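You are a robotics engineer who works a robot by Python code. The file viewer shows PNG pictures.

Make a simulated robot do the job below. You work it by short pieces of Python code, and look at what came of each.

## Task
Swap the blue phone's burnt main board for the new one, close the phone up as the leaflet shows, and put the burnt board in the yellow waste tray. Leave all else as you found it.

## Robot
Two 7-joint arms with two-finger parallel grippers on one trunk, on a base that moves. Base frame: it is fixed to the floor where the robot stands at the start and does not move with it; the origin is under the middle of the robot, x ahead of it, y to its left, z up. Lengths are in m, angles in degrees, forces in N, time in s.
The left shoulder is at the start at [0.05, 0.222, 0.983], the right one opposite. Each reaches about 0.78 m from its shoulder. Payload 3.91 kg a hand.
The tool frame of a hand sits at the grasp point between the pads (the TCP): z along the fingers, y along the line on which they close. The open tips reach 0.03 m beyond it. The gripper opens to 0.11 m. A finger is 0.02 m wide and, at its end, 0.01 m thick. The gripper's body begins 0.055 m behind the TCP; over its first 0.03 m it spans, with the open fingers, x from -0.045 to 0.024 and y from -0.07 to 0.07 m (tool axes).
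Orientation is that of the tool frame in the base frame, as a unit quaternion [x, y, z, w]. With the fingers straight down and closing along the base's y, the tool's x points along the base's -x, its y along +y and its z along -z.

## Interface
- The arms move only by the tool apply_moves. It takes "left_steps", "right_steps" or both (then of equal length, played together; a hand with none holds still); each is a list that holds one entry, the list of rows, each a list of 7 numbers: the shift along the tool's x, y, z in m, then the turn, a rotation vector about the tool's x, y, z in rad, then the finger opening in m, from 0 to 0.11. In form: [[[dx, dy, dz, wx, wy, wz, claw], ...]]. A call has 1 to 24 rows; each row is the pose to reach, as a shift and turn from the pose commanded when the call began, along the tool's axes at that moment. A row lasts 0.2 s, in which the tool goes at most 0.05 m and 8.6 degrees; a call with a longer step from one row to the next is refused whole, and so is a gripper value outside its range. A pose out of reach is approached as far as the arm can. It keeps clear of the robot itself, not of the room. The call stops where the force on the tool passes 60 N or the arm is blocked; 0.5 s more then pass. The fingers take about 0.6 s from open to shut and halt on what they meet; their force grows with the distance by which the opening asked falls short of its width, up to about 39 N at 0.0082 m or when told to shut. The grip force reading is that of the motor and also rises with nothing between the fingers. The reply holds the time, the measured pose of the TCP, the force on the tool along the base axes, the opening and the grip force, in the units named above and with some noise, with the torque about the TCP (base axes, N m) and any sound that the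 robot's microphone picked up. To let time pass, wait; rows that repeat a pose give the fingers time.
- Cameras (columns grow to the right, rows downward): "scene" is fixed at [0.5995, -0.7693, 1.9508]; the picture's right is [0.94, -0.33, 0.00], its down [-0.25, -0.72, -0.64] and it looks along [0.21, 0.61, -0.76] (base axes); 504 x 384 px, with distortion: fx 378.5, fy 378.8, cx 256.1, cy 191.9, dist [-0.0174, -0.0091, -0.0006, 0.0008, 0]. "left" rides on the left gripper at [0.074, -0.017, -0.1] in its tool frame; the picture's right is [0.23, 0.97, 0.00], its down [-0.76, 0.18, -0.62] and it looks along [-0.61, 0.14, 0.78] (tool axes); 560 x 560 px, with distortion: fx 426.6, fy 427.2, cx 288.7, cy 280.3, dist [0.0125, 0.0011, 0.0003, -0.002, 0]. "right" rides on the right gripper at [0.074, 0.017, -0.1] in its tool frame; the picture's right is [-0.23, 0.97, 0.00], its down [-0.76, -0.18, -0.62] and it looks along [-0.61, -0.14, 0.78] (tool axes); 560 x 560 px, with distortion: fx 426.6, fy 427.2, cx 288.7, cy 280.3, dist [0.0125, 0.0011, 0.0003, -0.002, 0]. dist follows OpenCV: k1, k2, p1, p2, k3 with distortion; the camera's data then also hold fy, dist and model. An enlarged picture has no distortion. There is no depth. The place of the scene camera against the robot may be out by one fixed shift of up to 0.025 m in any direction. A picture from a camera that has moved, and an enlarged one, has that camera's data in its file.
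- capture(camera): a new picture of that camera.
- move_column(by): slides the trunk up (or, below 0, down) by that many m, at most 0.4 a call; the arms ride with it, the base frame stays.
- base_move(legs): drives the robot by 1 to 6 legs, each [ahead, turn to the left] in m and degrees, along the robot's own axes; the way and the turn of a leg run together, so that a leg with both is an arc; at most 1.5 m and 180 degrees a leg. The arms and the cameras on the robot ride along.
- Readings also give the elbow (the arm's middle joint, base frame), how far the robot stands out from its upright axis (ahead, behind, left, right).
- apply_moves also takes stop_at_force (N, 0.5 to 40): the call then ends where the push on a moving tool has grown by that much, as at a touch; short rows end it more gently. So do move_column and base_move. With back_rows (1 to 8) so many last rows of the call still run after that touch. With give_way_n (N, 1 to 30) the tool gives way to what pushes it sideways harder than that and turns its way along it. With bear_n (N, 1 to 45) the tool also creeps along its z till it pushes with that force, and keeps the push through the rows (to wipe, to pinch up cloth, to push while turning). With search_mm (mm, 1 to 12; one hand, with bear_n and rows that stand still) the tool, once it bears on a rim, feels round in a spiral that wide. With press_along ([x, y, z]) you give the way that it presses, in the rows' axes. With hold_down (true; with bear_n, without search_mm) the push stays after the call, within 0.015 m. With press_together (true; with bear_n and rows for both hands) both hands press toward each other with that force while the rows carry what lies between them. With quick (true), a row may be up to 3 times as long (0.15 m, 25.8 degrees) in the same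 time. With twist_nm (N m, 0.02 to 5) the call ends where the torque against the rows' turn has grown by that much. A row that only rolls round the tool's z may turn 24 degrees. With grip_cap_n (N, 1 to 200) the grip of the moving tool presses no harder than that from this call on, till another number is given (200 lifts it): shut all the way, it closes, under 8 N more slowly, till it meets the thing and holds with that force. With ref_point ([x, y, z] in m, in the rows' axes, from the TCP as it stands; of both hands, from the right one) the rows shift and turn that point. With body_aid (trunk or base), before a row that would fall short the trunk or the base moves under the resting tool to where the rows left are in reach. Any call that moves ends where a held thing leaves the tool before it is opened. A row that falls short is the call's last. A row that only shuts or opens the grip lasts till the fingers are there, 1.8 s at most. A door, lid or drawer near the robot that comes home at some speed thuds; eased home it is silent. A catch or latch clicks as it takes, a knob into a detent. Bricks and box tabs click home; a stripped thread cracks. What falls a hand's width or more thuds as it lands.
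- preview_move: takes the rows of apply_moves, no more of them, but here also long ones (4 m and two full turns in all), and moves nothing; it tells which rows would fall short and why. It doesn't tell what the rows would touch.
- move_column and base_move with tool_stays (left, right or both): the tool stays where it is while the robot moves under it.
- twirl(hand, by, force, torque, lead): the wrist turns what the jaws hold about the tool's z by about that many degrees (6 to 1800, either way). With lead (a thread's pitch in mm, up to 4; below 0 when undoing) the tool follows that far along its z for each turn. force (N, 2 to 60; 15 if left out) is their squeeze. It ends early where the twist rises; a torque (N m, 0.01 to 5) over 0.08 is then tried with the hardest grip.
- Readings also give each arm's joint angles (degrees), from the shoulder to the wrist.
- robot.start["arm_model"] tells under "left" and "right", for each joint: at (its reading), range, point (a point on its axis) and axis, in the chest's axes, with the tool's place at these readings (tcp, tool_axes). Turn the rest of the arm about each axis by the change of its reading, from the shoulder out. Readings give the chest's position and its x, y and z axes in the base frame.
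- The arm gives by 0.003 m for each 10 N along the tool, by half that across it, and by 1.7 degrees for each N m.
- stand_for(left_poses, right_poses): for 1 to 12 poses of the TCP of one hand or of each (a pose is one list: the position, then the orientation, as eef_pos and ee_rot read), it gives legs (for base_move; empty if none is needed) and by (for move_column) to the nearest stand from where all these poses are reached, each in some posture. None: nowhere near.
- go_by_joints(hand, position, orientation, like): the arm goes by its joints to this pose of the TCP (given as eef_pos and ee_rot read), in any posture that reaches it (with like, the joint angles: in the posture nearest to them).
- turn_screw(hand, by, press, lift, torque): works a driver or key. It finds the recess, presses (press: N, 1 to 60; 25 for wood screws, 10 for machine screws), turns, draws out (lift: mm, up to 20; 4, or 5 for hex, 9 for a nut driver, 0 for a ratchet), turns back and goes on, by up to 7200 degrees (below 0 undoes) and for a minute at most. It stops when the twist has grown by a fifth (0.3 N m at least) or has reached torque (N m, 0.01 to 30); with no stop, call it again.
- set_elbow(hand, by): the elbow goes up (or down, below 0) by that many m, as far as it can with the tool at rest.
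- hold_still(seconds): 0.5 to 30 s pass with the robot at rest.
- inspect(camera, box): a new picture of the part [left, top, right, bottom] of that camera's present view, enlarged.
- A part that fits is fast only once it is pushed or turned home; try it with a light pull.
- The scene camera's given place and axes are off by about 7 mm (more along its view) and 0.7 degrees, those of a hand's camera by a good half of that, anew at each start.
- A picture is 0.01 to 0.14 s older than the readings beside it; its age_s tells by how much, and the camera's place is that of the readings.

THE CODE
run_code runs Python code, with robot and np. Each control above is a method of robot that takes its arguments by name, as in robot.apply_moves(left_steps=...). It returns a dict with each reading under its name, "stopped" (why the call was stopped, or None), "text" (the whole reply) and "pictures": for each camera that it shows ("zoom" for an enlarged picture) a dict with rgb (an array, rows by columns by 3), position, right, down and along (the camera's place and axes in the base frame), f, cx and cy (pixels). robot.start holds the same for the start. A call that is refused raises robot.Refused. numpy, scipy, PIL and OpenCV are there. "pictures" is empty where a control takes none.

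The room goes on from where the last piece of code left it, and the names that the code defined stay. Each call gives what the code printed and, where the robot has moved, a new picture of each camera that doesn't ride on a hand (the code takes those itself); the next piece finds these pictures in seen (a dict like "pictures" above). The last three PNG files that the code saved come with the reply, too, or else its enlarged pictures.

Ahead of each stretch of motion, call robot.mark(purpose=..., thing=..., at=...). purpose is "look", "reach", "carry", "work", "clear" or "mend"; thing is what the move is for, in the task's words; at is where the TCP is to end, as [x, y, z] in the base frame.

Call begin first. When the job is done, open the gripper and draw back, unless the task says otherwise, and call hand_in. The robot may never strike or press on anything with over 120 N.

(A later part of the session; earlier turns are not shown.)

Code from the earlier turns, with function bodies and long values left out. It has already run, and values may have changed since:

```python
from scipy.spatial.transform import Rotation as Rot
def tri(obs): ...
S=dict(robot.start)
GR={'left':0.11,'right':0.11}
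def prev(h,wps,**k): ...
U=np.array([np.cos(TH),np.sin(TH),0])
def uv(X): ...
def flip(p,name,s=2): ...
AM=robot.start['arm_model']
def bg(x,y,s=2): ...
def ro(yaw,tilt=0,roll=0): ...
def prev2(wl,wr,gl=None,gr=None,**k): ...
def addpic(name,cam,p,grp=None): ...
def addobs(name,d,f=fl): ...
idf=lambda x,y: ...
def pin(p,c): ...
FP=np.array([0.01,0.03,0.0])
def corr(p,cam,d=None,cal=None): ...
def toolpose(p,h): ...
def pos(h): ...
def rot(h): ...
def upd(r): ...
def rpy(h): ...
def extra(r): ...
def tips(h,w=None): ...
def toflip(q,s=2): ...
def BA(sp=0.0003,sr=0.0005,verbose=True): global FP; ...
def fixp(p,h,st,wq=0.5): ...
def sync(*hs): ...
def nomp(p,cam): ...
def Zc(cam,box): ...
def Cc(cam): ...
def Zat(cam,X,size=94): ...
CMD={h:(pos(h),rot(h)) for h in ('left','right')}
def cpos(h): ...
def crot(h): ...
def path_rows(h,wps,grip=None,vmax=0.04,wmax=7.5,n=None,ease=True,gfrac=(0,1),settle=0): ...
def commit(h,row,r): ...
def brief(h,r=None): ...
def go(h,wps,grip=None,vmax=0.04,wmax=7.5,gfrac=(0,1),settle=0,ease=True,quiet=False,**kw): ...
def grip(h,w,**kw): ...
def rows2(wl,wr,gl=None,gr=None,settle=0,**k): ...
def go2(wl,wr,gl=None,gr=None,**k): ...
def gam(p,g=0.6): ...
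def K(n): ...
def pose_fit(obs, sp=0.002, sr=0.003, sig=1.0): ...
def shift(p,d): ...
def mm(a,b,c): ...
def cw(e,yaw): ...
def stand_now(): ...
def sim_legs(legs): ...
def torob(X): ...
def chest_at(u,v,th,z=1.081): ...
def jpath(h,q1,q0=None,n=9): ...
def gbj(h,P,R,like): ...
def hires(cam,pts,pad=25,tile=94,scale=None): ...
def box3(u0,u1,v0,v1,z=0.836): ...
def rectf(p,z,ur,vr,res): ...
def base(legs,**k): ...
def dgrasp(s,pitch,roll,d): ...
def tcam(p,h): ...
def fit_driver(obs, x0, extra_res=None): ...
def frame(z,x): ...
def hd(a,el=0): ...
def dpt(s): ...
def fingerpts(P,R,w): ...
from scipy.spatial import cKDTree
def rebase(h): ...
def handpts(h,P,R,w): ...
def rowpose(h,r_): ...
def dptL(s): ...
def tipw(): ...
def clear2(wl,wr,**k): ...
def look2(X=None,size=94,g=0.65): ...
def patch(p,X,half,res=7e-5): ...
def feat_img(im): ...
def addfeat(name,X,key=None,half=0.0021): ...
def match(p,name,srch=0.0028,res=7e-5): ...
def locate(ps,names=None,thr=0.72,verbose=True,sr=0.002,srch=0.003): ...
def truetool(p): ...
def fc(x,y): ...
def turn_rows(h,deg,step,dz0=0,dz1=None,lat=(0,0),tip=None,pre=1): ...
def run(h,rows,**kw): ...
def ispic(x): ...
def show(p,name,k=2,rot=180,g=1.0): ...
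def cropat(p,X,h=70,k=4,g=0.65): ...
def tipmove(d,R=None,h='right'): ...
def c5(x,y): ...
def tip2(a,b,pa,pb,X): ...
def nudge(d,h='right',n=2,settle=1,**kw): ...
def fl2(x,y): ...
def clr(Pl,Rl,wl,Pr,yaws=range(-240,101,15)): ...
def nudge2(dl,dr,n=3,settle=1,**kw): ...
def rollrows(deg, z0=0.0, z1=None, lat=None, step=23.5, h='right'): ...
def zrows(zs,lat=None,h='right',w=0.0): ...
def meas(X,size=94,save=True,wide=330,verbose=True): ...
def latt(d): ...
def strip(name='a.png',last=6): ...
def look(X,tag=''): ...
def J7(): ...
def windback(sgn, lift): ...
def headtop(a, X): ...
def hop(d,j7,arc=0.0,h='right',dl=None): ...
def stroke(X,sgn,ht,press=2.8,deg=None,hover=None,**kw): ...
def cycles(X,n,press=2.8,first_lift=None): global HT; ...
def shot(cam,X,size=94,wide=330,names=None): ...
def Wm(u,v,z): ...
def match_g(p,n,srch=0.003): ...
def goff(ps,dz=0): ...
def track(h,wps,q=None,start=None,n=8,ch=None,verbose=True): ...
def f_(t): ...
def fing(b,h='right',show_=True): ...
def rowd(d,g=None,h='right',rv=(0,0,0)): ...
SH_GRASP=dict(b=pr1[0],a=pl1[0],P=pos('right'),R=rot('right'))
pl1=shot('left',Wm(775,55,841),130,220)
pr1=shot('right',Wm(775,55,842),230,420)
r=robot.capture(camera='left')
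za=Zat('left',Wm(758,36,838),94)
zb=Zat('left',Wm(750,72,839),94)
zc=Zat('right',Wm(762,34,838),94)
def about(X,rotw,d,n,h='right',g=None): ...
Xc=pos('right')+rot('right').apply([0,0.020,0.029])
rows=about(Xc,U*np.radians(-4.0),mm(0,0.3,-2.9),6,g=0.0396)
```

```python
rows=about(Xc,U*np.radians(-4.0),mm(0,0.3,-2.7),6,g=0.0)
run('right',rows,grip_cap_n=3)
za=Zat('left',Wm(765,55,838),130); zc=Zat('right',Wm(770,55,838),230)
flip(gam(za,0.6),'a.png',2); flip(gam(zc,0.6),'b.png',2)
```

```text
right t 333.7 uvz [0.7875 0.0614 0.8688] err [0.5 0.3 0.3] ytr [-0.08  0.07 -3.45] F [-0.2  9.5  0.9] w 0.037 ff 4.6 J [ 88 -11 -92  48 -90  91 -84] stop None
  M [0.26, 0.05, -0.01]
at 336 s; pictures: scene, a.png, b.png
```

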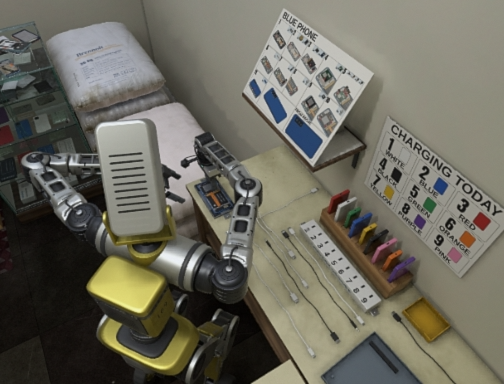

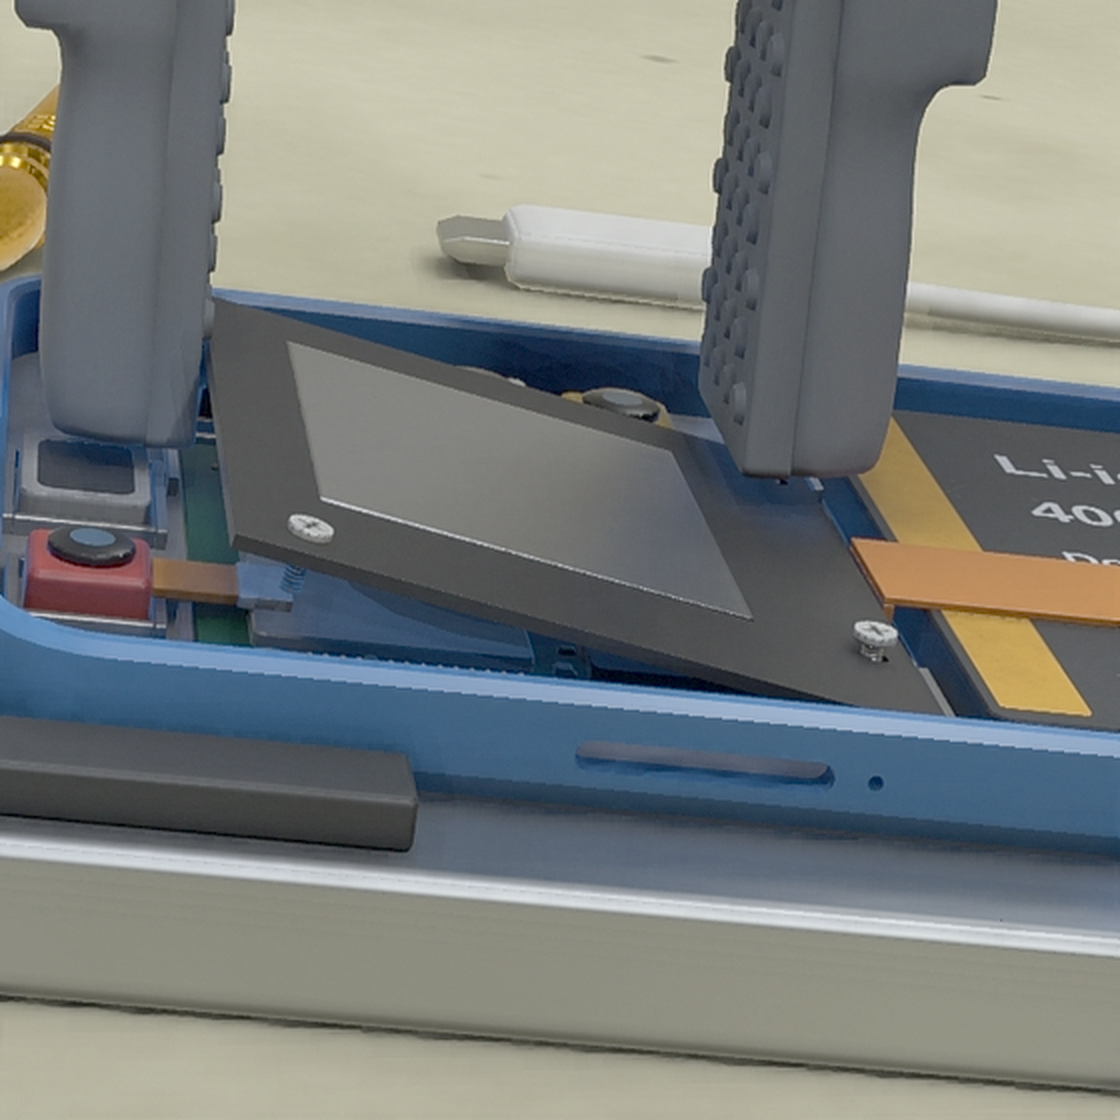

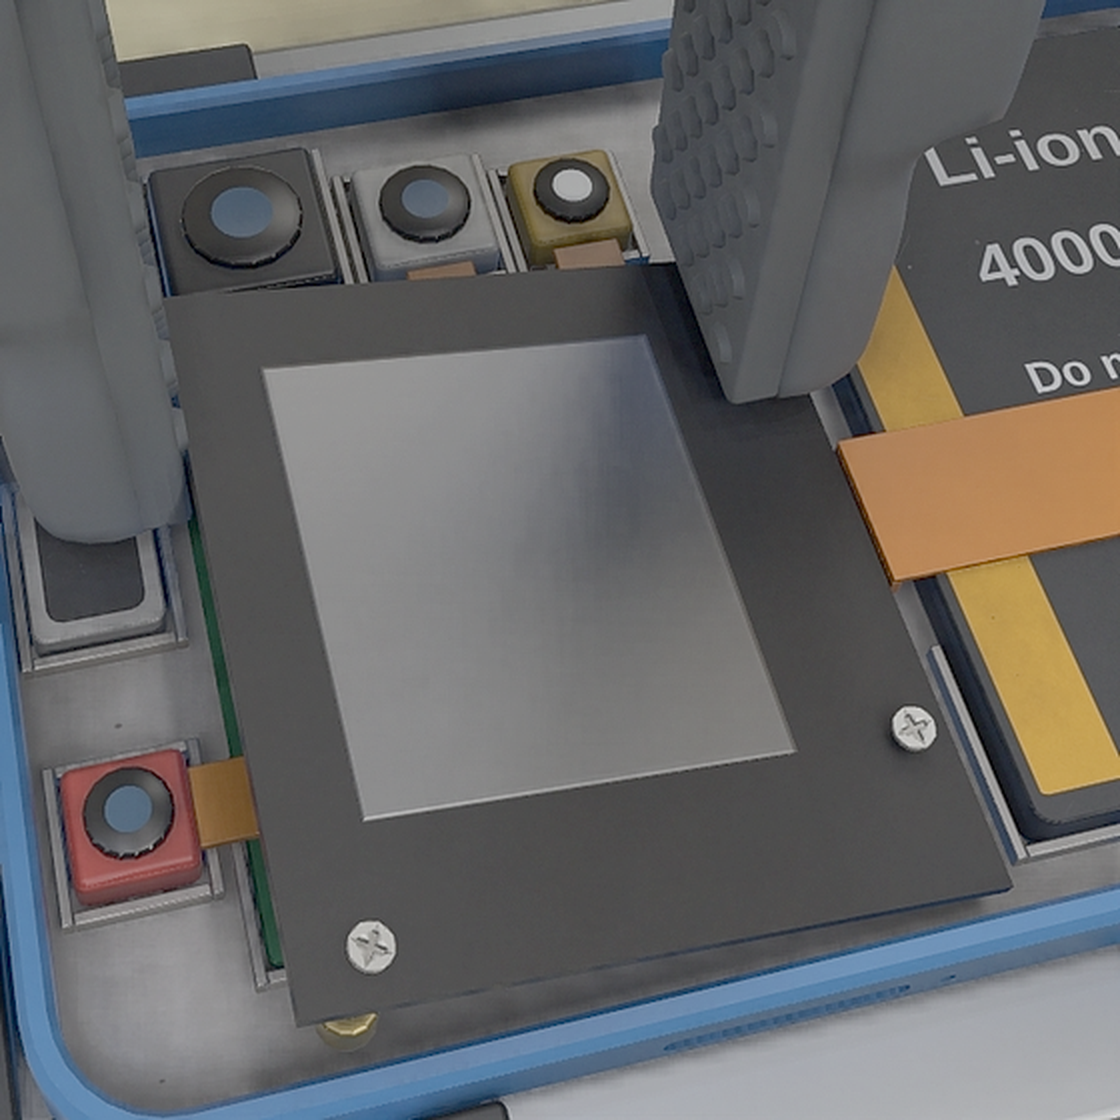

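```python
za2=Zat('left',Wm(765,55,838),130); zw=Zat('left',Wm(775,30,838),220); zc2=Zat('right',Wm(770,55,838),230); zcw=Zat('right',Wm(780,30,838),420)
za2,zw=locate([za2,zw]); zc2,zcw=locate([zc2,zcw])
flip(gam(za2,0.6),'a.png',2); flip(gam(zc2,0.6),'b.png',2); fing(zc2)
```

```text
loc 18 d [-0.08 -0.33 -0.87] [-0.18 -0.02 -0.02] rms 0.042 []
loc 19 d [-0.04 -0.6  -1.07] [-0.11 -0.18  0.21] rms 0.045 ['y3']
pad corners [[778.23, 77.42, 837.33], [797.52, 77.47, 837.41], [778.31, 40.5, 839.65], [797.6, 40.54, 839.73]] mid [787.91  58.98 838.53]
at 341 s; pictures: a.png, b.png
```

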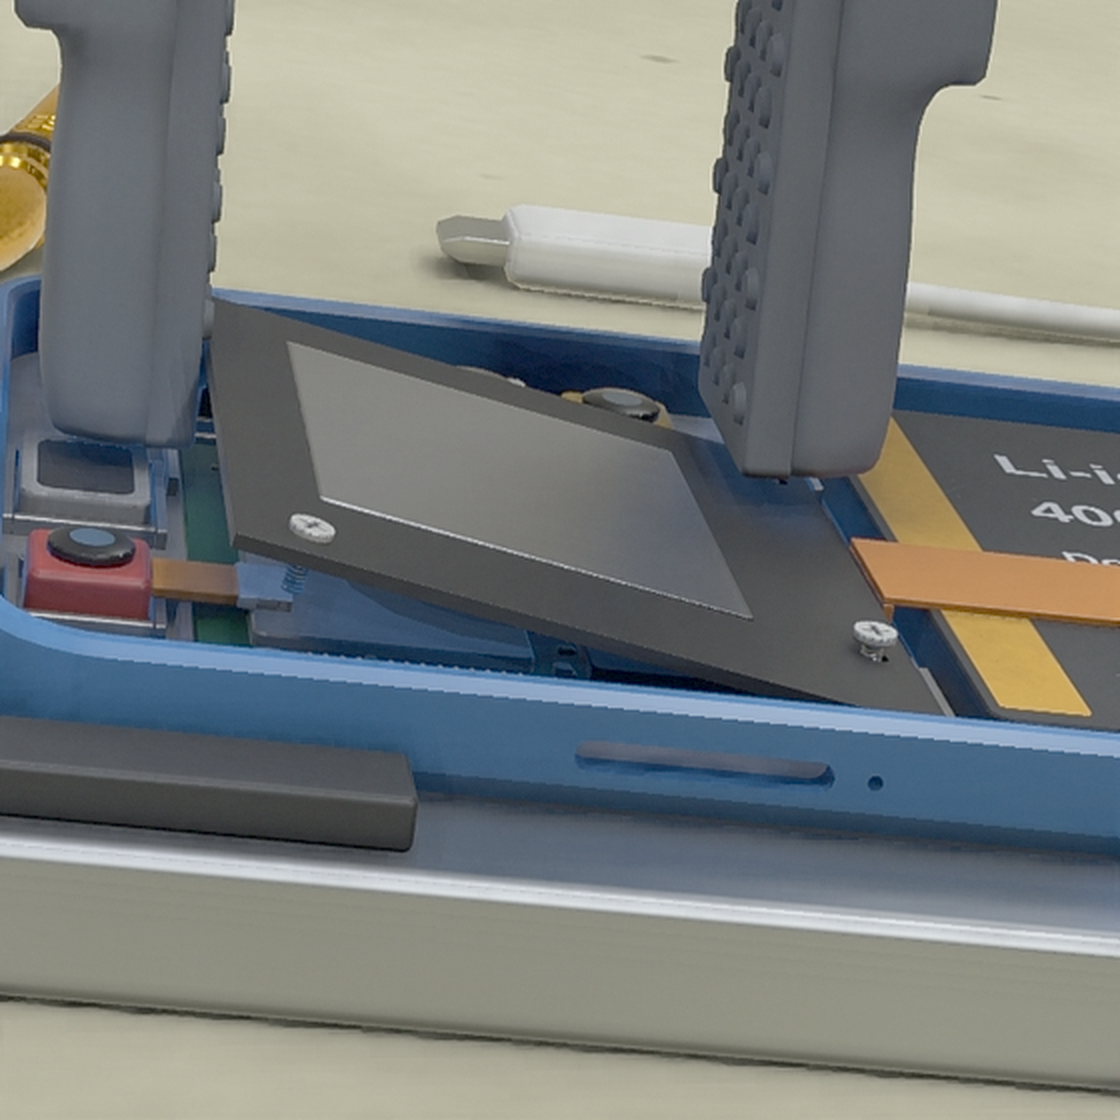

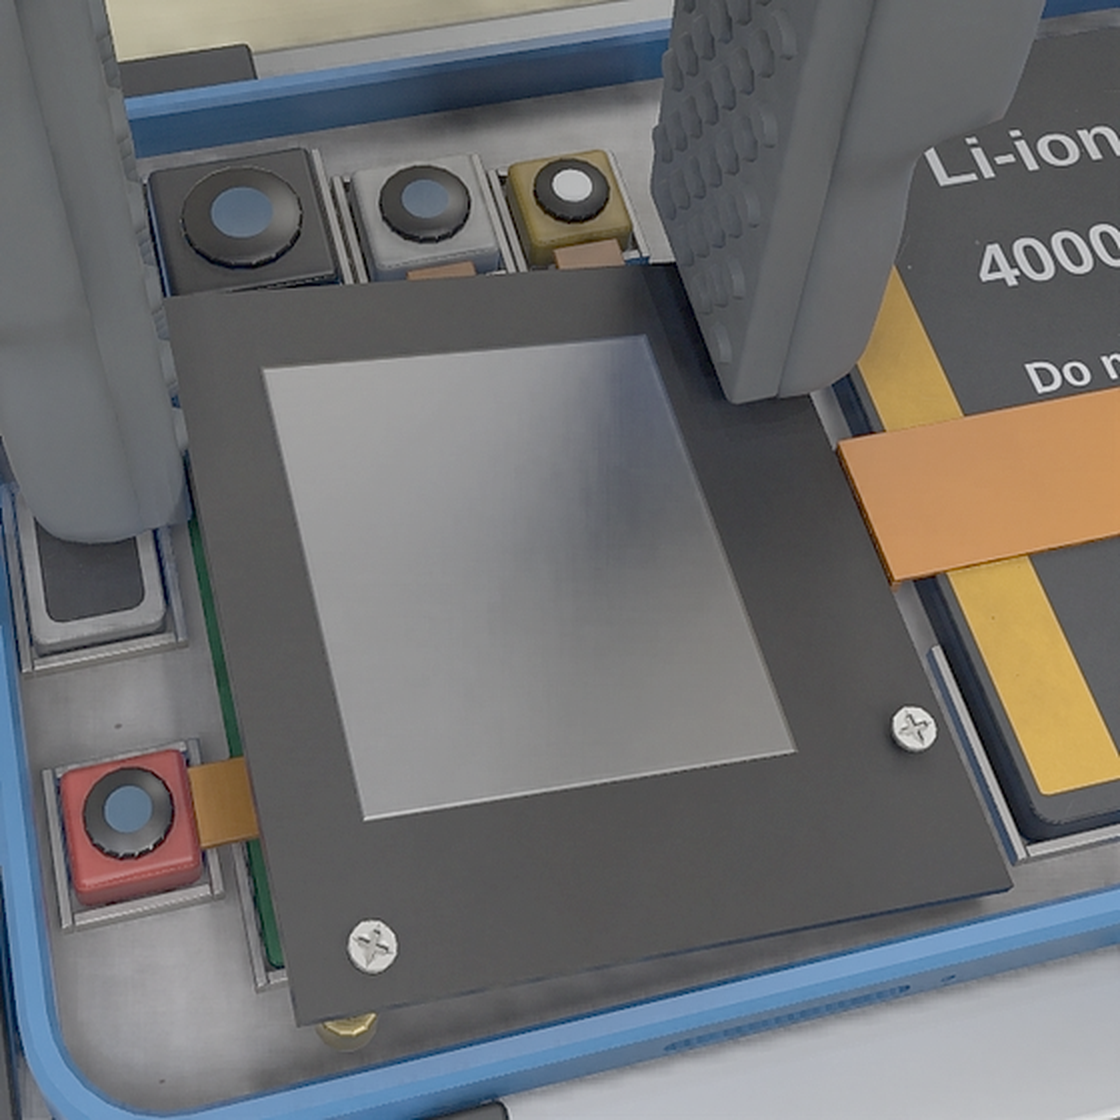

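```python
def T2(A,B,pts):
    o={}
    for k,(p,q) in pts.items():
        X,e=tri([(A,*fl2(*p)),(B,*fl2(*q))]); o[k]=X; print(k,(uv(X)*1000).round(2),e[0]*1000)
    return o
T2(za2,zc2,{'g1':((287,341),(262,369)),'g2':((321,498),(363,819)),'g3':((751,617),(796,750)),'g4':((672,449),(646,335)),'s1':((313,524),(373,944)),'s2':((876,630),(914,727)),'sh2':((235,535),(296,1023)),'sh1':((215,299),(165,297)),'fx1':((851,540),(839,444)),'fx2':((888,599),(899,580)),'cR':((93,540),(129,808)),'cY':((620,398),(572,187))})
print('before')
T2(SH_GRASP['a'],SH_GRASP['b'],{'cM':((318,431),(251,269)),'cW':((502,458),(437,248)),'cY':((651,477),(587,229)),'cR':((122,617),(131,881)),'fL':((208,527),(178,592)),'fR':((880,601),(848,443)),'sh1':((224,458),(162,409)),'fx1':((884,617),(859,483)),'s2':((900,708),(925,776)),'s3':((805,535),(758,345)),'s1':((308,689),(348,1051))});
```

```text
g1 [785.14  72.13 843.68] 0.1
g2 [753.55  71.74 843.54] 0.0
g3 [753.85  43.42 838.64] 0.0
g4 [785.57  43.63 838.76] 0.0
s1 [746.17  72.8  844.46] 0.0
s2 [753.68  35.35 838.7 ] 0.0
sh2 [742.96  77.74 844.42] 0.1
sh1 [791.92  77.4  844.12] 0.3
fx1 [775.05  32.22 837.08] 0.0
fx2 [764.26  31.88 837.02] 0.1
cR [759.57  85.1  836.97] 0.0
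cY [800.48  45.   837.47] 0.1
before
cM [802.82  70.41 837.59] 0.1
cW [801.54  56.39 837.45] 0.1
cY [800.52  44.98 837.57] 0.0
cR [759.26  85.18 837.52] 0.0
fL [777.68  79.44 837.77] 0.2
fR [778.26  31.81 837.37] 0.1
sh1 [791.73  78.26 838.3 ] 0.4
fx1 [775.07  32.16 837.35] 0.0
s2 [753.69  35.78 838.9 ] 0.0
s3 [786.72  35.88 838.83] 0.0
s1 [746.    74.14 839.14] 0.0
at 341 s; pictures: none, as the robot has not moved
```

```python
X=Wm(768,57,840)
a=shot('left',X,size=200,wide=330); b=shot('right',X,size=260,wide=400)
flip(gam(a[0],0.65),'a.png',2); flip(gam(b[0],0.65),'b.png',2); 
c=Cc('right'); flip(gam(c,0.65),'c.png',2)
print({k:v for k,v in S.items() if 'right' in k})
print({k:v for k,v in S.items() if 'left' in k})
```

```text
loc 18 d [ 0.01 -0.21 -0.7 ] [-0.2   0.02 -0.04] rms 0.042 []
loc 18 d [ 0.34 -0.45 -1.02] [-0.21 -0.06  0.21] rms 0.037 []
{'right_eef_pos': [0.7638, 0.2012, 0.8688], 'right_ee_rot': [-0.088, 0.996, -0.029, 0.003], 'right_force': [-1.9, 9.3, 0.9], 'right_moment': [0.26, 0.05, -0.01], 'right_grip_width': 0.037, 'right_finger_force': 4.6, 'right_joint angles': [87.9, -10.8, -92.2, 48.4, -90.1, 90.6, -83.9], 'right_elbow': [0.8218, -0.07, 1.0708], "right joints allow a turn about the tool's z of": [250.0, -80.0], 'right hand out of reach, approached as far as the arm can': 'row 6 (row 6: joint 1, 3, 6 at its end (1 is at the shoulder); short by 0.016 m and 6.0 degrees)', 'right_mean force': [-0.3, 3.08, -0.03], 'stopped in row 7 (right hand)': 'the held thing left the tool; the commanded pose is now the measured one', 'stopped in row 5 (right hand)': "the force on the tool changed by as much as was asked; the commanded pose now lies on the row's line, as far along as the tool got", 'stopped in row 8 (right hand)': "the force on the tool changed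 by as much as was asked; the commanded pose now lies on the row's line, as far along as the tool got"}
{'left_eef_pos': [0.6287, 0.1951, 0.8943], 'left_ee_rot': [0.044, 0.939, -0.015, 0.34], 'left_force': [-0.3, 0.5, -0.1], 'left_moment': [0.01, -0.04, 0.02], 'left_grip_width': 0.1101, 'left_finger_force': 0.1, 'left_joint angles': [95.7, 72.9, -106.1, 130.2, 79.5, -41.3, 7.4], 'left_elbow': [0.2244, 0.2364, 1.0889], 'trunk travel left (down, up)': [-0.325, 0.157], "left joints allow a turn about the tool's z of": [180.0, -160.0], 'left_mean force': [0.06, -0.09, -0.23]}
at 348 s; pictures: a.png, b.png, c.png
```

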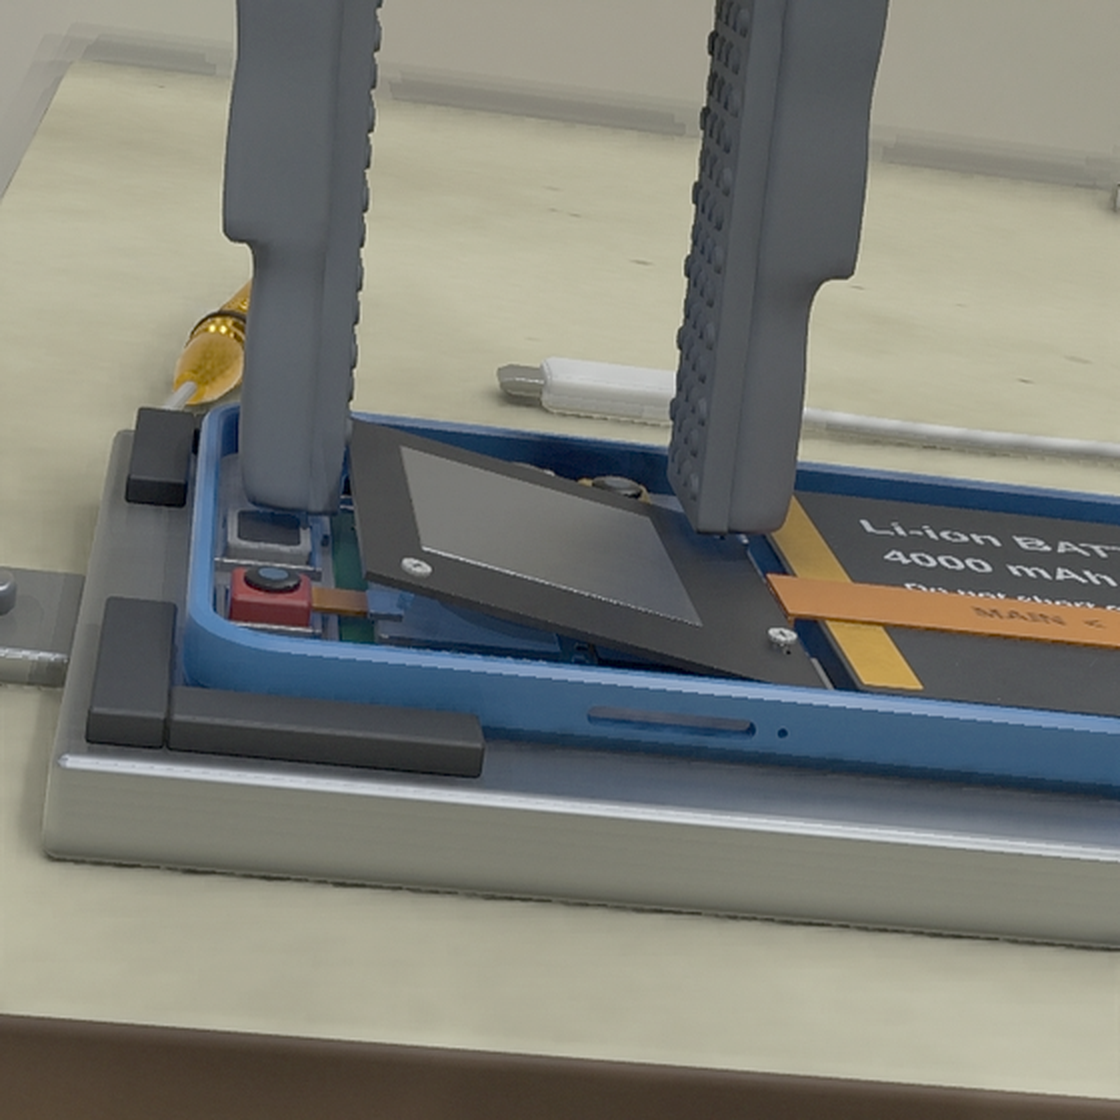

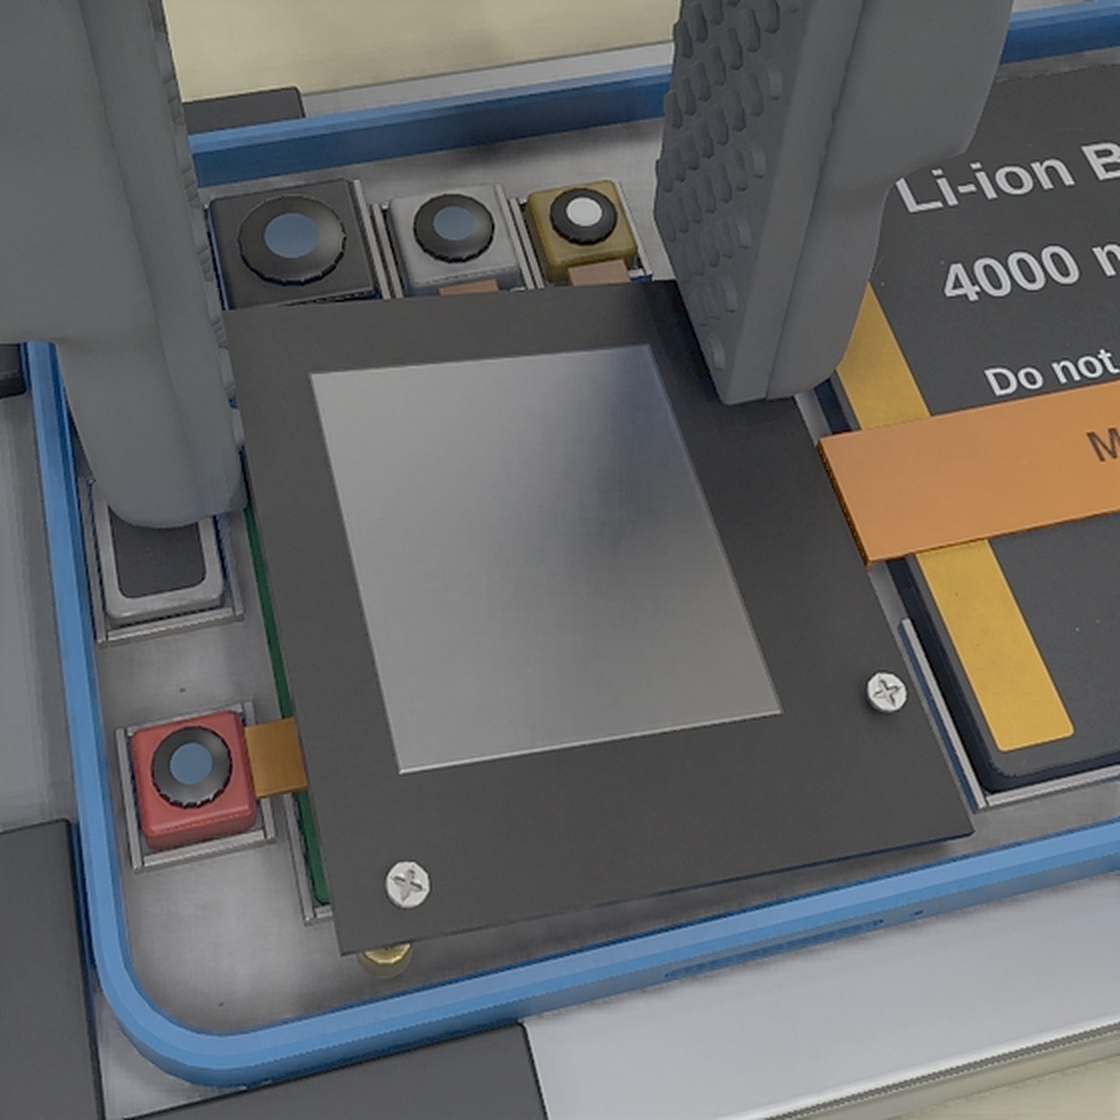

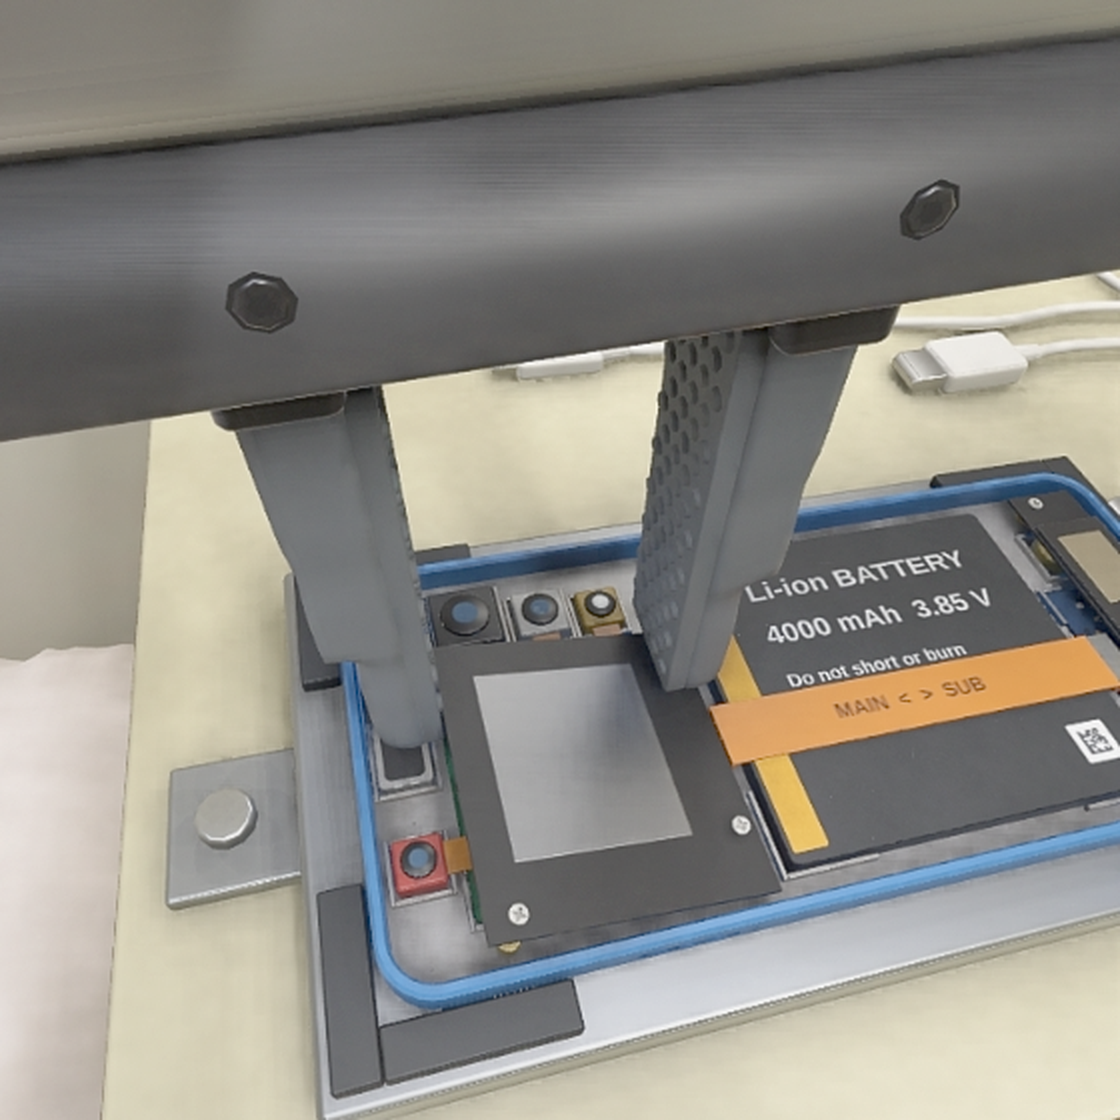

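```python
print(FP, GR)
for h in('left','right'): print(h,[j['range'] for j in robot.start['arm_model'][h]['joints']] if 'joints' in robot.start['arm_model'][h] else robot.start['arm_model'][h].keys())
s=Cc('scene'); show(s,'a.png',2.4,0,0.8)
```

```text
[0.0096 0.0295 0.0009] {'left': 0.11, 'right': 0.0}
left dict_keys(['at', 'range', 'point', 'axis', 'slides', 'tcp', 'tool_axes'])
right dict_keys(['at', 'range', 'point', 'axis', 'slides', 'tcp', 'tool_axes'])
at 350 s; pictures: a.png
```

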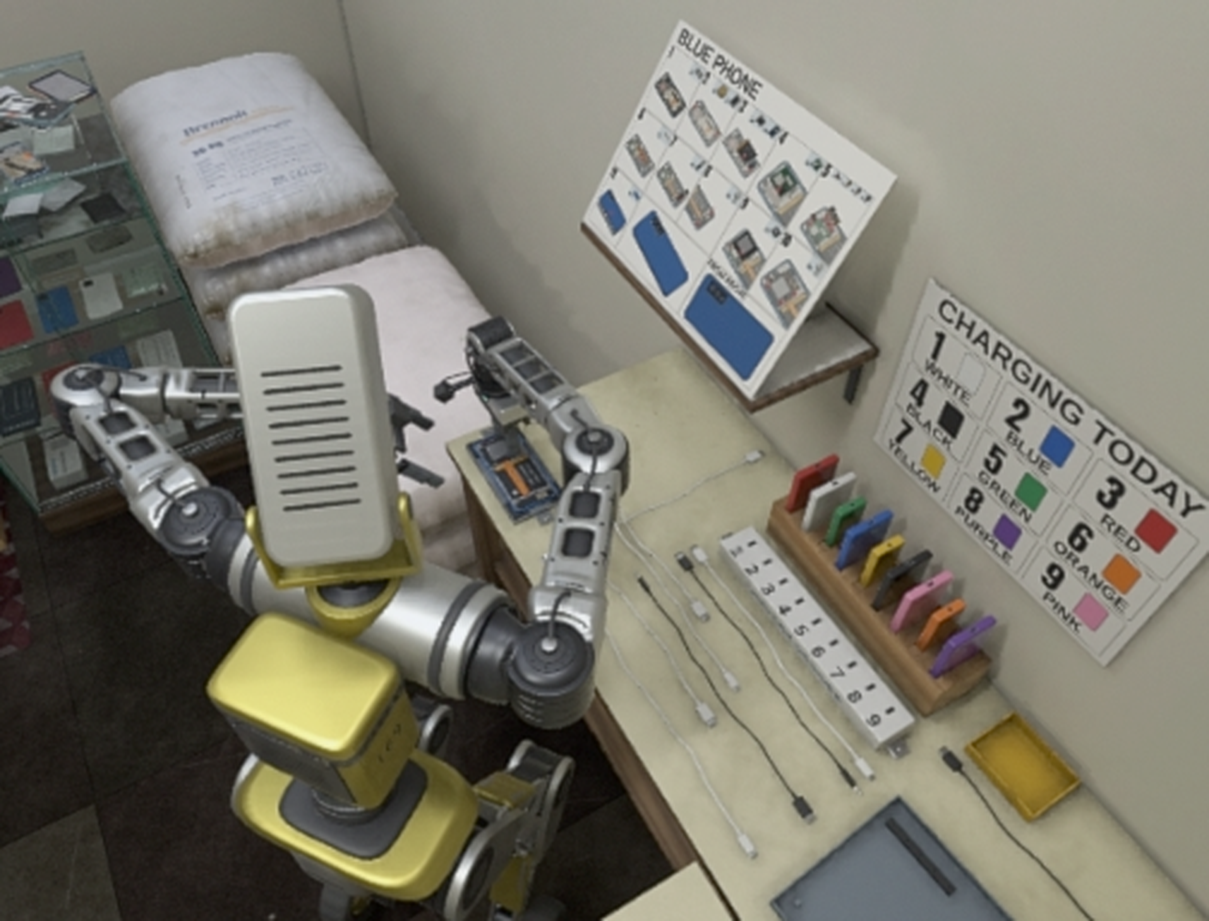

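```python
print(AM['left']['range'],AM['right']['range'])
rebase('left')
def lpose(X,tilt,w,yaw=0):
    R=ro(yaw,tilt); return X-R.apply([-FP[0],w/2,FP[1]]),R
for tilt in (55,65,72,80):
    Pl,Rl=lpose(Wm(761,81,840),tilt,0.09)
    print('tilt',tilt,uv(Pl).round(4))
    track('left',[(Pl+mm(-25,0,12),Rl),(Pl,Rl)])
    HL=handpts('left',Pl,Rl,0.09); T=cKDTree(HL)
    print(' now',T.query(handpts('right',pos('right'),rot('right'),0.037))[0].min().round(4),
      'turn',[T.query(handpts('right',Wm(788-20*t,61+3*t,869+30*min(1,3*t)),ro(-90*t),0.045))[0].min().round(3) for t in np.linspace(0,1,7)],
      'down',T.query(handpts('right',Wm(767.5,63,868.5),ro(-90),0.056))[0].min().round(4))
track('right',[(Wm(788,61,899),ro(0)),(Wm(767.5,63,899),ro(-90)),(Wm(767.5,63,868.5),ro(-90))],start=(pos('right'),rot('right')))
```

```text
[[-66.0, 170.0], [-23.0, 147.0], [-147.0, 147.0], [2.0, 144.0], [-164.0, 164.0], [-115.0, 115.0], [-172.0, 172.0]] [[-66.0, 170.0], [-23.0, 147.0], [-147.0, 147.0], [2.0, 144.0], [-164.0, 164.0], [-115.0, 115.0], [-172.0, 172.0]]
tilt 55 [0.7313 0.036  0.849 ]
left [0.706 0.036 0.861] J [ 70  61 -96 134  19 -44  64] err 0.0 elb [0.32 0.2  1.03] wr [0.55 0.04 0.97]
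left [0.731 0.036 0.849] J [ 69  56 -96 128  18 -43  64] err 0.0 elb [0.34 0.2  1.02] wr [0.58 0.04 0.96]
 now 0.016 turn [np.float64(0.016), np.float64(0.024), np.float64(0.037), np.float64(0.03), np.float64(0.025), np.float64(0.019), np.float64(0.011)] down 0.0032
tilt 65 [0.7302 0.036  0.8437]
left [0.705 0.036 0.856] J [ 55  63 -88 133  -3 -37  73] err 0.0 elb [0.29 0.19 1.  ] wr [0.53 0.04 0.94]
left [0.73  0.036 0.844] J [ 55  58 -88 128  -3 -37  72] err 0.0 elb [0.32 0.19 0.98] wr [0.56 0.04 0.92]
 now 0.016 turn [np.float64(0.016), np.float64(0.024), np.float64(0.037), np.float64(0.036), np.float64(0.03), np.float64(0.023), np.float64(0.017)] down 0.008
tilt 72 [0.7299 0.036  0.84  ]
left [0.705 0.036 0.852] J [ 43  63 -80 131 -20 -33  80] err 0.0 elb [0.28 0.18 0.97] wr [0.52 0.04 0.91]
left [0.73  0.036 0.84 ] J [ 44  57 -81 126 -19 -33  79] err 0.0 elb [0.3  0.17 0.96] wr [0.55 0.04 0.9 ]
 now 0.016 turn [np.float64(0.016), np.float64(0.024), np.float64(0.036), np.float64(0.037), np.float64(0.032), np.float64(0.026), np.float64(0.021)] down 0.008
tilt 80 [0.7302 0.036  0.8356]
left [0.705 0.036 0.848] J [ 27  60 -67 127 -40 -27  91] err 0.0 elb [0.26 0.16 0.94] wr [0.52 0.04 0.88]
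left [0.73  0.036 0.836] J [ 29  55 -69 122 -38 -27  89] err 0.0 elb [0.28 0.15 0.92] wr [0.54 0.04 0.87]
 now 0.016 turn [np.float64(0.016), np.float64(0.024), np.float64(0.036), np.float64(0.038), np.float64(0.033), np.float64(0.029), np.float64(0.025)] down 0.008
right [0.788 0.061 0.899] J [ 91  -7 -90  54 -89  90 -81] err 0.0 elb [ 0.81 -0.23  1.09] wr [0.79 0.06 1.09]
right [0.768 0.063 0.899] J [ 91  -9 -90  57 -89  90  12] err 0.0 elb [ 0.81 -0.22  1.09] wr [0.77 0.06 1.09]
right [0.768 0.063 0.868] J [ 88  -9 -92  56 -91  87  12] err 0.0 elb [ 0.81 -0.22  1.07] wr [0.77 0.06 1.06]
at 350 s; pictures: none, as the robot has not moved
```

```python
def lpose(X,tilt,w,yaw=0):
    R=ro(yaw,tilt); return X-R.apply([FP[0],w/2,FP[1]]),R
for tilt in (65,72,78):
    Pl,Rl=lpose(Wm(761,81,840),tilt,0.09)
    print('tilt',tilt,uv(Pl).round(4),'cam',uv(Pl+Rl.apply([0.074,-0.017,-0.1])).round(3))
    track('left',[(Pl+mm(-25,0,8),Rl),(Pl,Rl)])
    HL=handpts('left',Pl,Rl,0.09); T=cKDTree(HL)
    print(' now',T.query(handpts('right',pos('right'),rot('right'),0.037))[0].min().round(4),
      'turn',[float(T.query(handpts('right',Wm(788-20*t,61+3*t,869+35*min(1,3*t)),ro(-90*t),0.045))[0].min().round(3)) for t in np.linspace(0,1,7)],
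      'down',T.query(handpts('right',Wm(767.5,63,868.5),ro(-90),0.056))[0].min().round(4))
    Q=uv(HL.T).T if False else np.array([uv(x) for x in HL]); m=Q[:,0]>0.70; print(' lowest over bench',Q[m,2].min().round(4))
Pl,Rl=lpose(Wm(761,81,840),76,0.09)
wps=[(Pl+mm(-35,5,14),Rl),(Pl+mm(0,4,5),Rl,0.02)]
prev('left',wps,grip=0.09); clear2(wps,[(pos('right'),None)],gl=0.09)
```

```text
tilt 65 [0.7383 0.036  0.8612] cam [0.616 0.019 0.836]
left [0.713 0.036 0.869] J [ 59  62 -88 133   1 -39  71] err 0.0 elb [0.3  0.19 1.  ] wr [0.54 0.04 0.95]
left [0.738 0.036 0.861] J [ 59  57 -88 128   2 -39  71] err 0.0 elb [0.33 0.19 0.99] wr [0.57 0.04 0.94]
 now 0.0078 turn [0.008, 0.011, 0.022, 0.024, 0.022, 0.015, 0.007] down 0.0053
 lowest over bench 0.8395
tilt 72 [0.7359 0.036  0.8583] cam [0.618 0.019 0.819]
left [0.711 0.036 0.866] J [ 47  62 -81 132 -15 -34  79] err 0.0 elb [0.29 0.18 0.98] wr [0.53 0.04 0.92]
left [0.736 0.036 0.858] J [ 48  57 -82 127 -14 -34  77] err 0.0 elb [0.31 0.18 0.97] wr [0.56 0.04 0.92]
 now 0.01 turn [0.011, 0.013, 0.023, 0.025, 0.023, 0.016, 0.009] down 0.0061
 lowest over bench 0.8395
tilt 78 [0.7341 0.036  0.8556] cam [0.621 0.019 0.804]
left [0.709 0.036 0.864] J [ 35  62 -73 130 -30 -30  86] err 0.0 elb [0.27 0.17 0.96] wr [0.52 0.04 0.9 ]
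left [0.734 0.036 0.856] J [ 38  57 -74 125 -28 -30  84] err 0.0 elb [0.3  0.17 0.94] wr [0.55 0.04 0.9 ]
 now 0.012 turn [0.012, 0.015, 0.024, 0.026, 0.024, 0.017, 0.011] down 0.008
 lowest over bench 0.8396
8 every row is in reach
[(0.046, 0.863), (0.051, 0.859), (0.052, 0.847), (0.05, 0.828), (0.049, 0.81), (0.04, 0.799), (0.023, 0.794), (0.014, 0.792)]
at 352 s; pictures: scene
```

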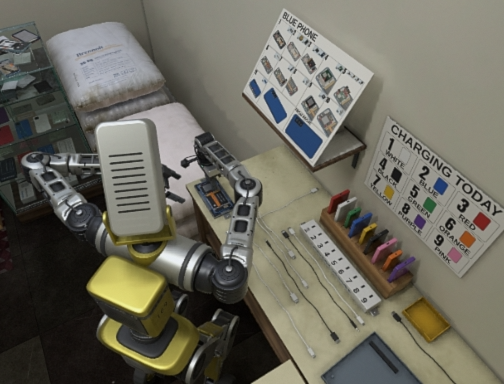

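```python
robot.mark(purpose='mend',thing='shield that slipped in the fingers',at=[float(x) for x in Pl])
wps=[(Pl+mm(-38,5,14),Rl),(Pl+mm(-4,3.5,4),Rl,0.015)]
go('left',wps,grip=0.09,gfrac=(0,0.6),settle=1); brief('right')
b=shot('right',Wm(762,72,842),size=200,wide=400); flip(gam(b[0],0.65),'b.png',2)
c=Cc('left'); flip(gam(c,0.65),'a.png',2)
P,R=pos('left'),rot('left'); print('left corner',(uv(P+R.apply([FP[0],S['left_grip_width']/2,FP[1]]))*1000).round(1))
```

```text
left t 354.4 uvz [0.7312 0.0382 0.8612] err [ 0.5 -1.3  0.7] ytr [ 0.01 76.11 -0.14] F [ 0.5 -0.3  0.4] w 0.0898 ff 0.0 J [ 45  59 -80 127 -23 -32  84] stop None
right t 354.4 uvz [0.7874 0.0614 0.8686] err [0.4 0.3 0.1] ytr [-0.01  0.07 -3.49] F [-0.6 10.2  1.4] w 0.037 ff 4.6 J [ 88 -11 -92  48 -90  91 -84] stop None
loc 10 d [ 0.56 -0.45 -0.86] [-0.18 -0.07  0.15] rms 0.038 []
left corner [757.5  83.  844.6]
at 358 s; pictures: scene, b.png, a.png
```

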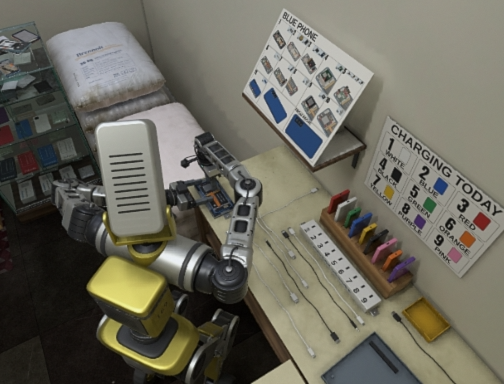

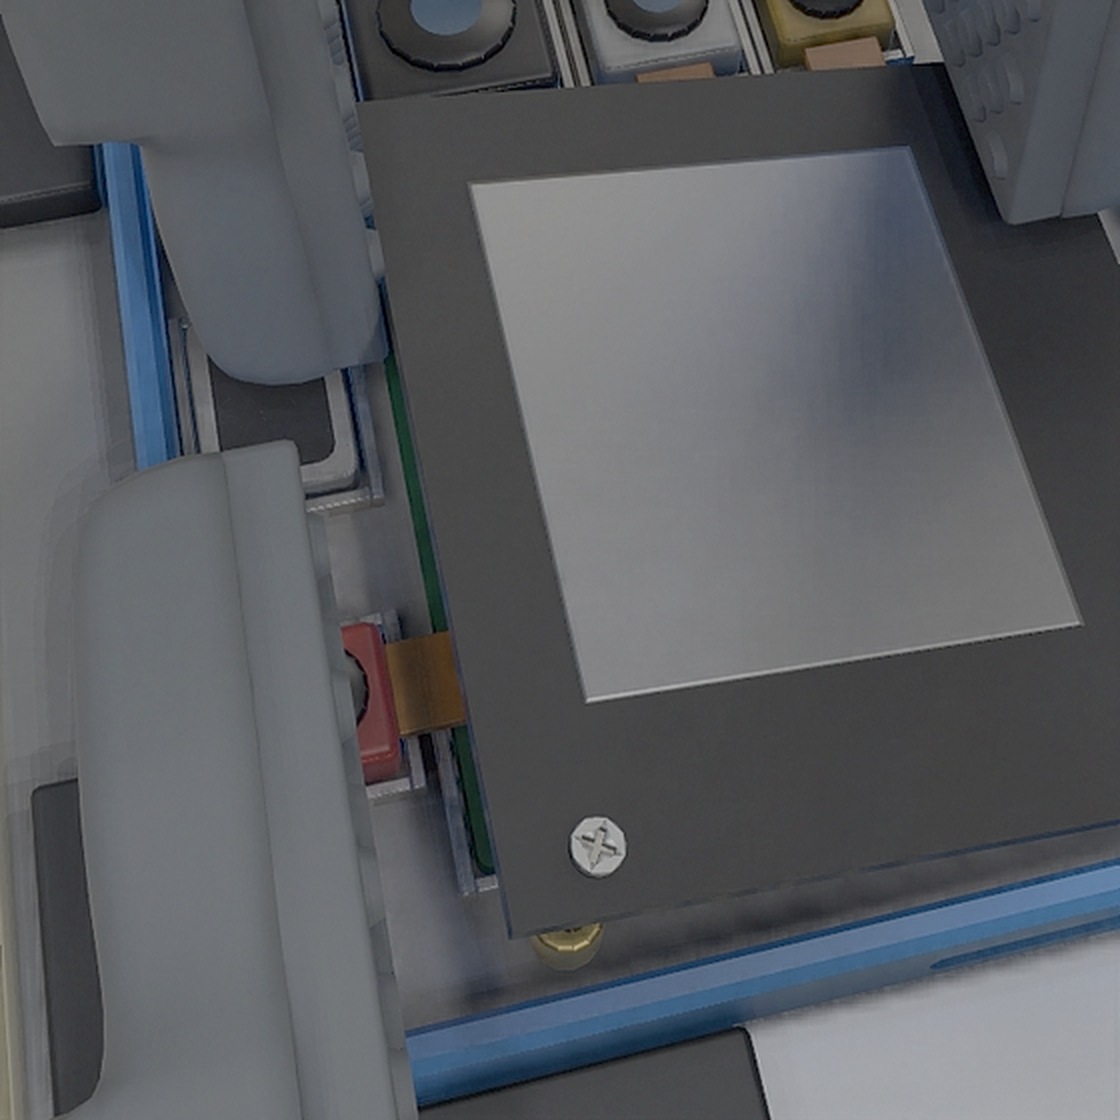

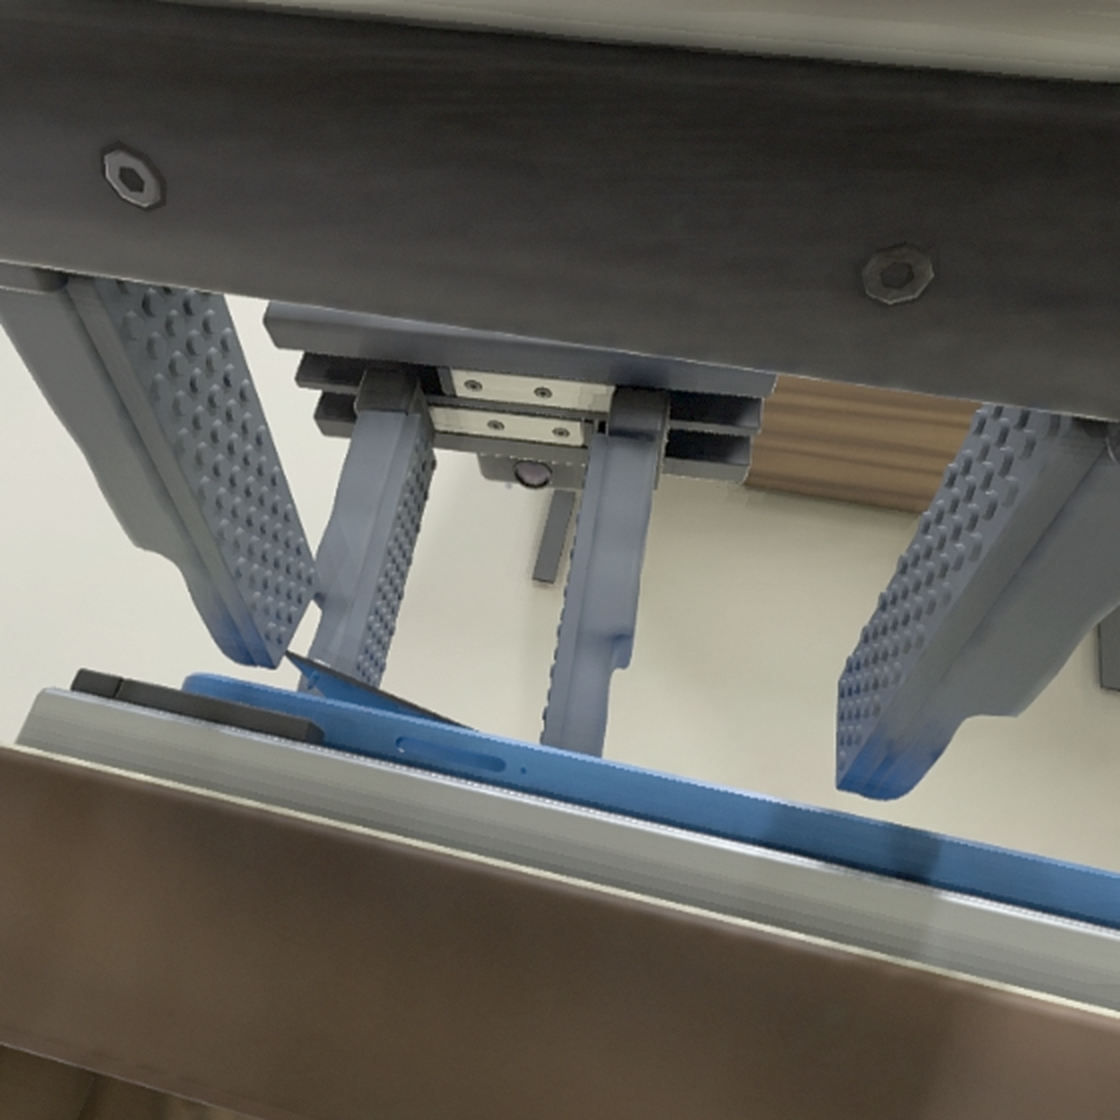

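```python
d=mm(3.5,-1.8,-4.2)
rows=[rowd(d*0.5,0.09,'left'),rowd(d,0.09,'left'),rowd(d,0.09,'left')]
run('left',rows)
P,R=pos('left'),rot('left'); print('left corner',(uv(P+R.apply([FP[0],S['left_grip_width']/2,FP[1]]))*1000).round(1))
z=Zat('left',Wm(750,72,842),size=120); flip(gam(z,0.65),'a.png',2)
```

```text
left t 361.1 uvz [0.732  0.0372 0.8549] err [-2.1 -0.5 -1.4] ytr [ 0.04 76.03 -0.2 ] F [ 0.3  1.2 -0.8] w 0.0898 ff 0.0 J [ 44  58 -80 126 -24 -32  84] stop None
  M [-0.01, -0.01, -0.03]
left corner [758.4  82.1 838.3]
at 363 s; pictures: scene, a.png
```

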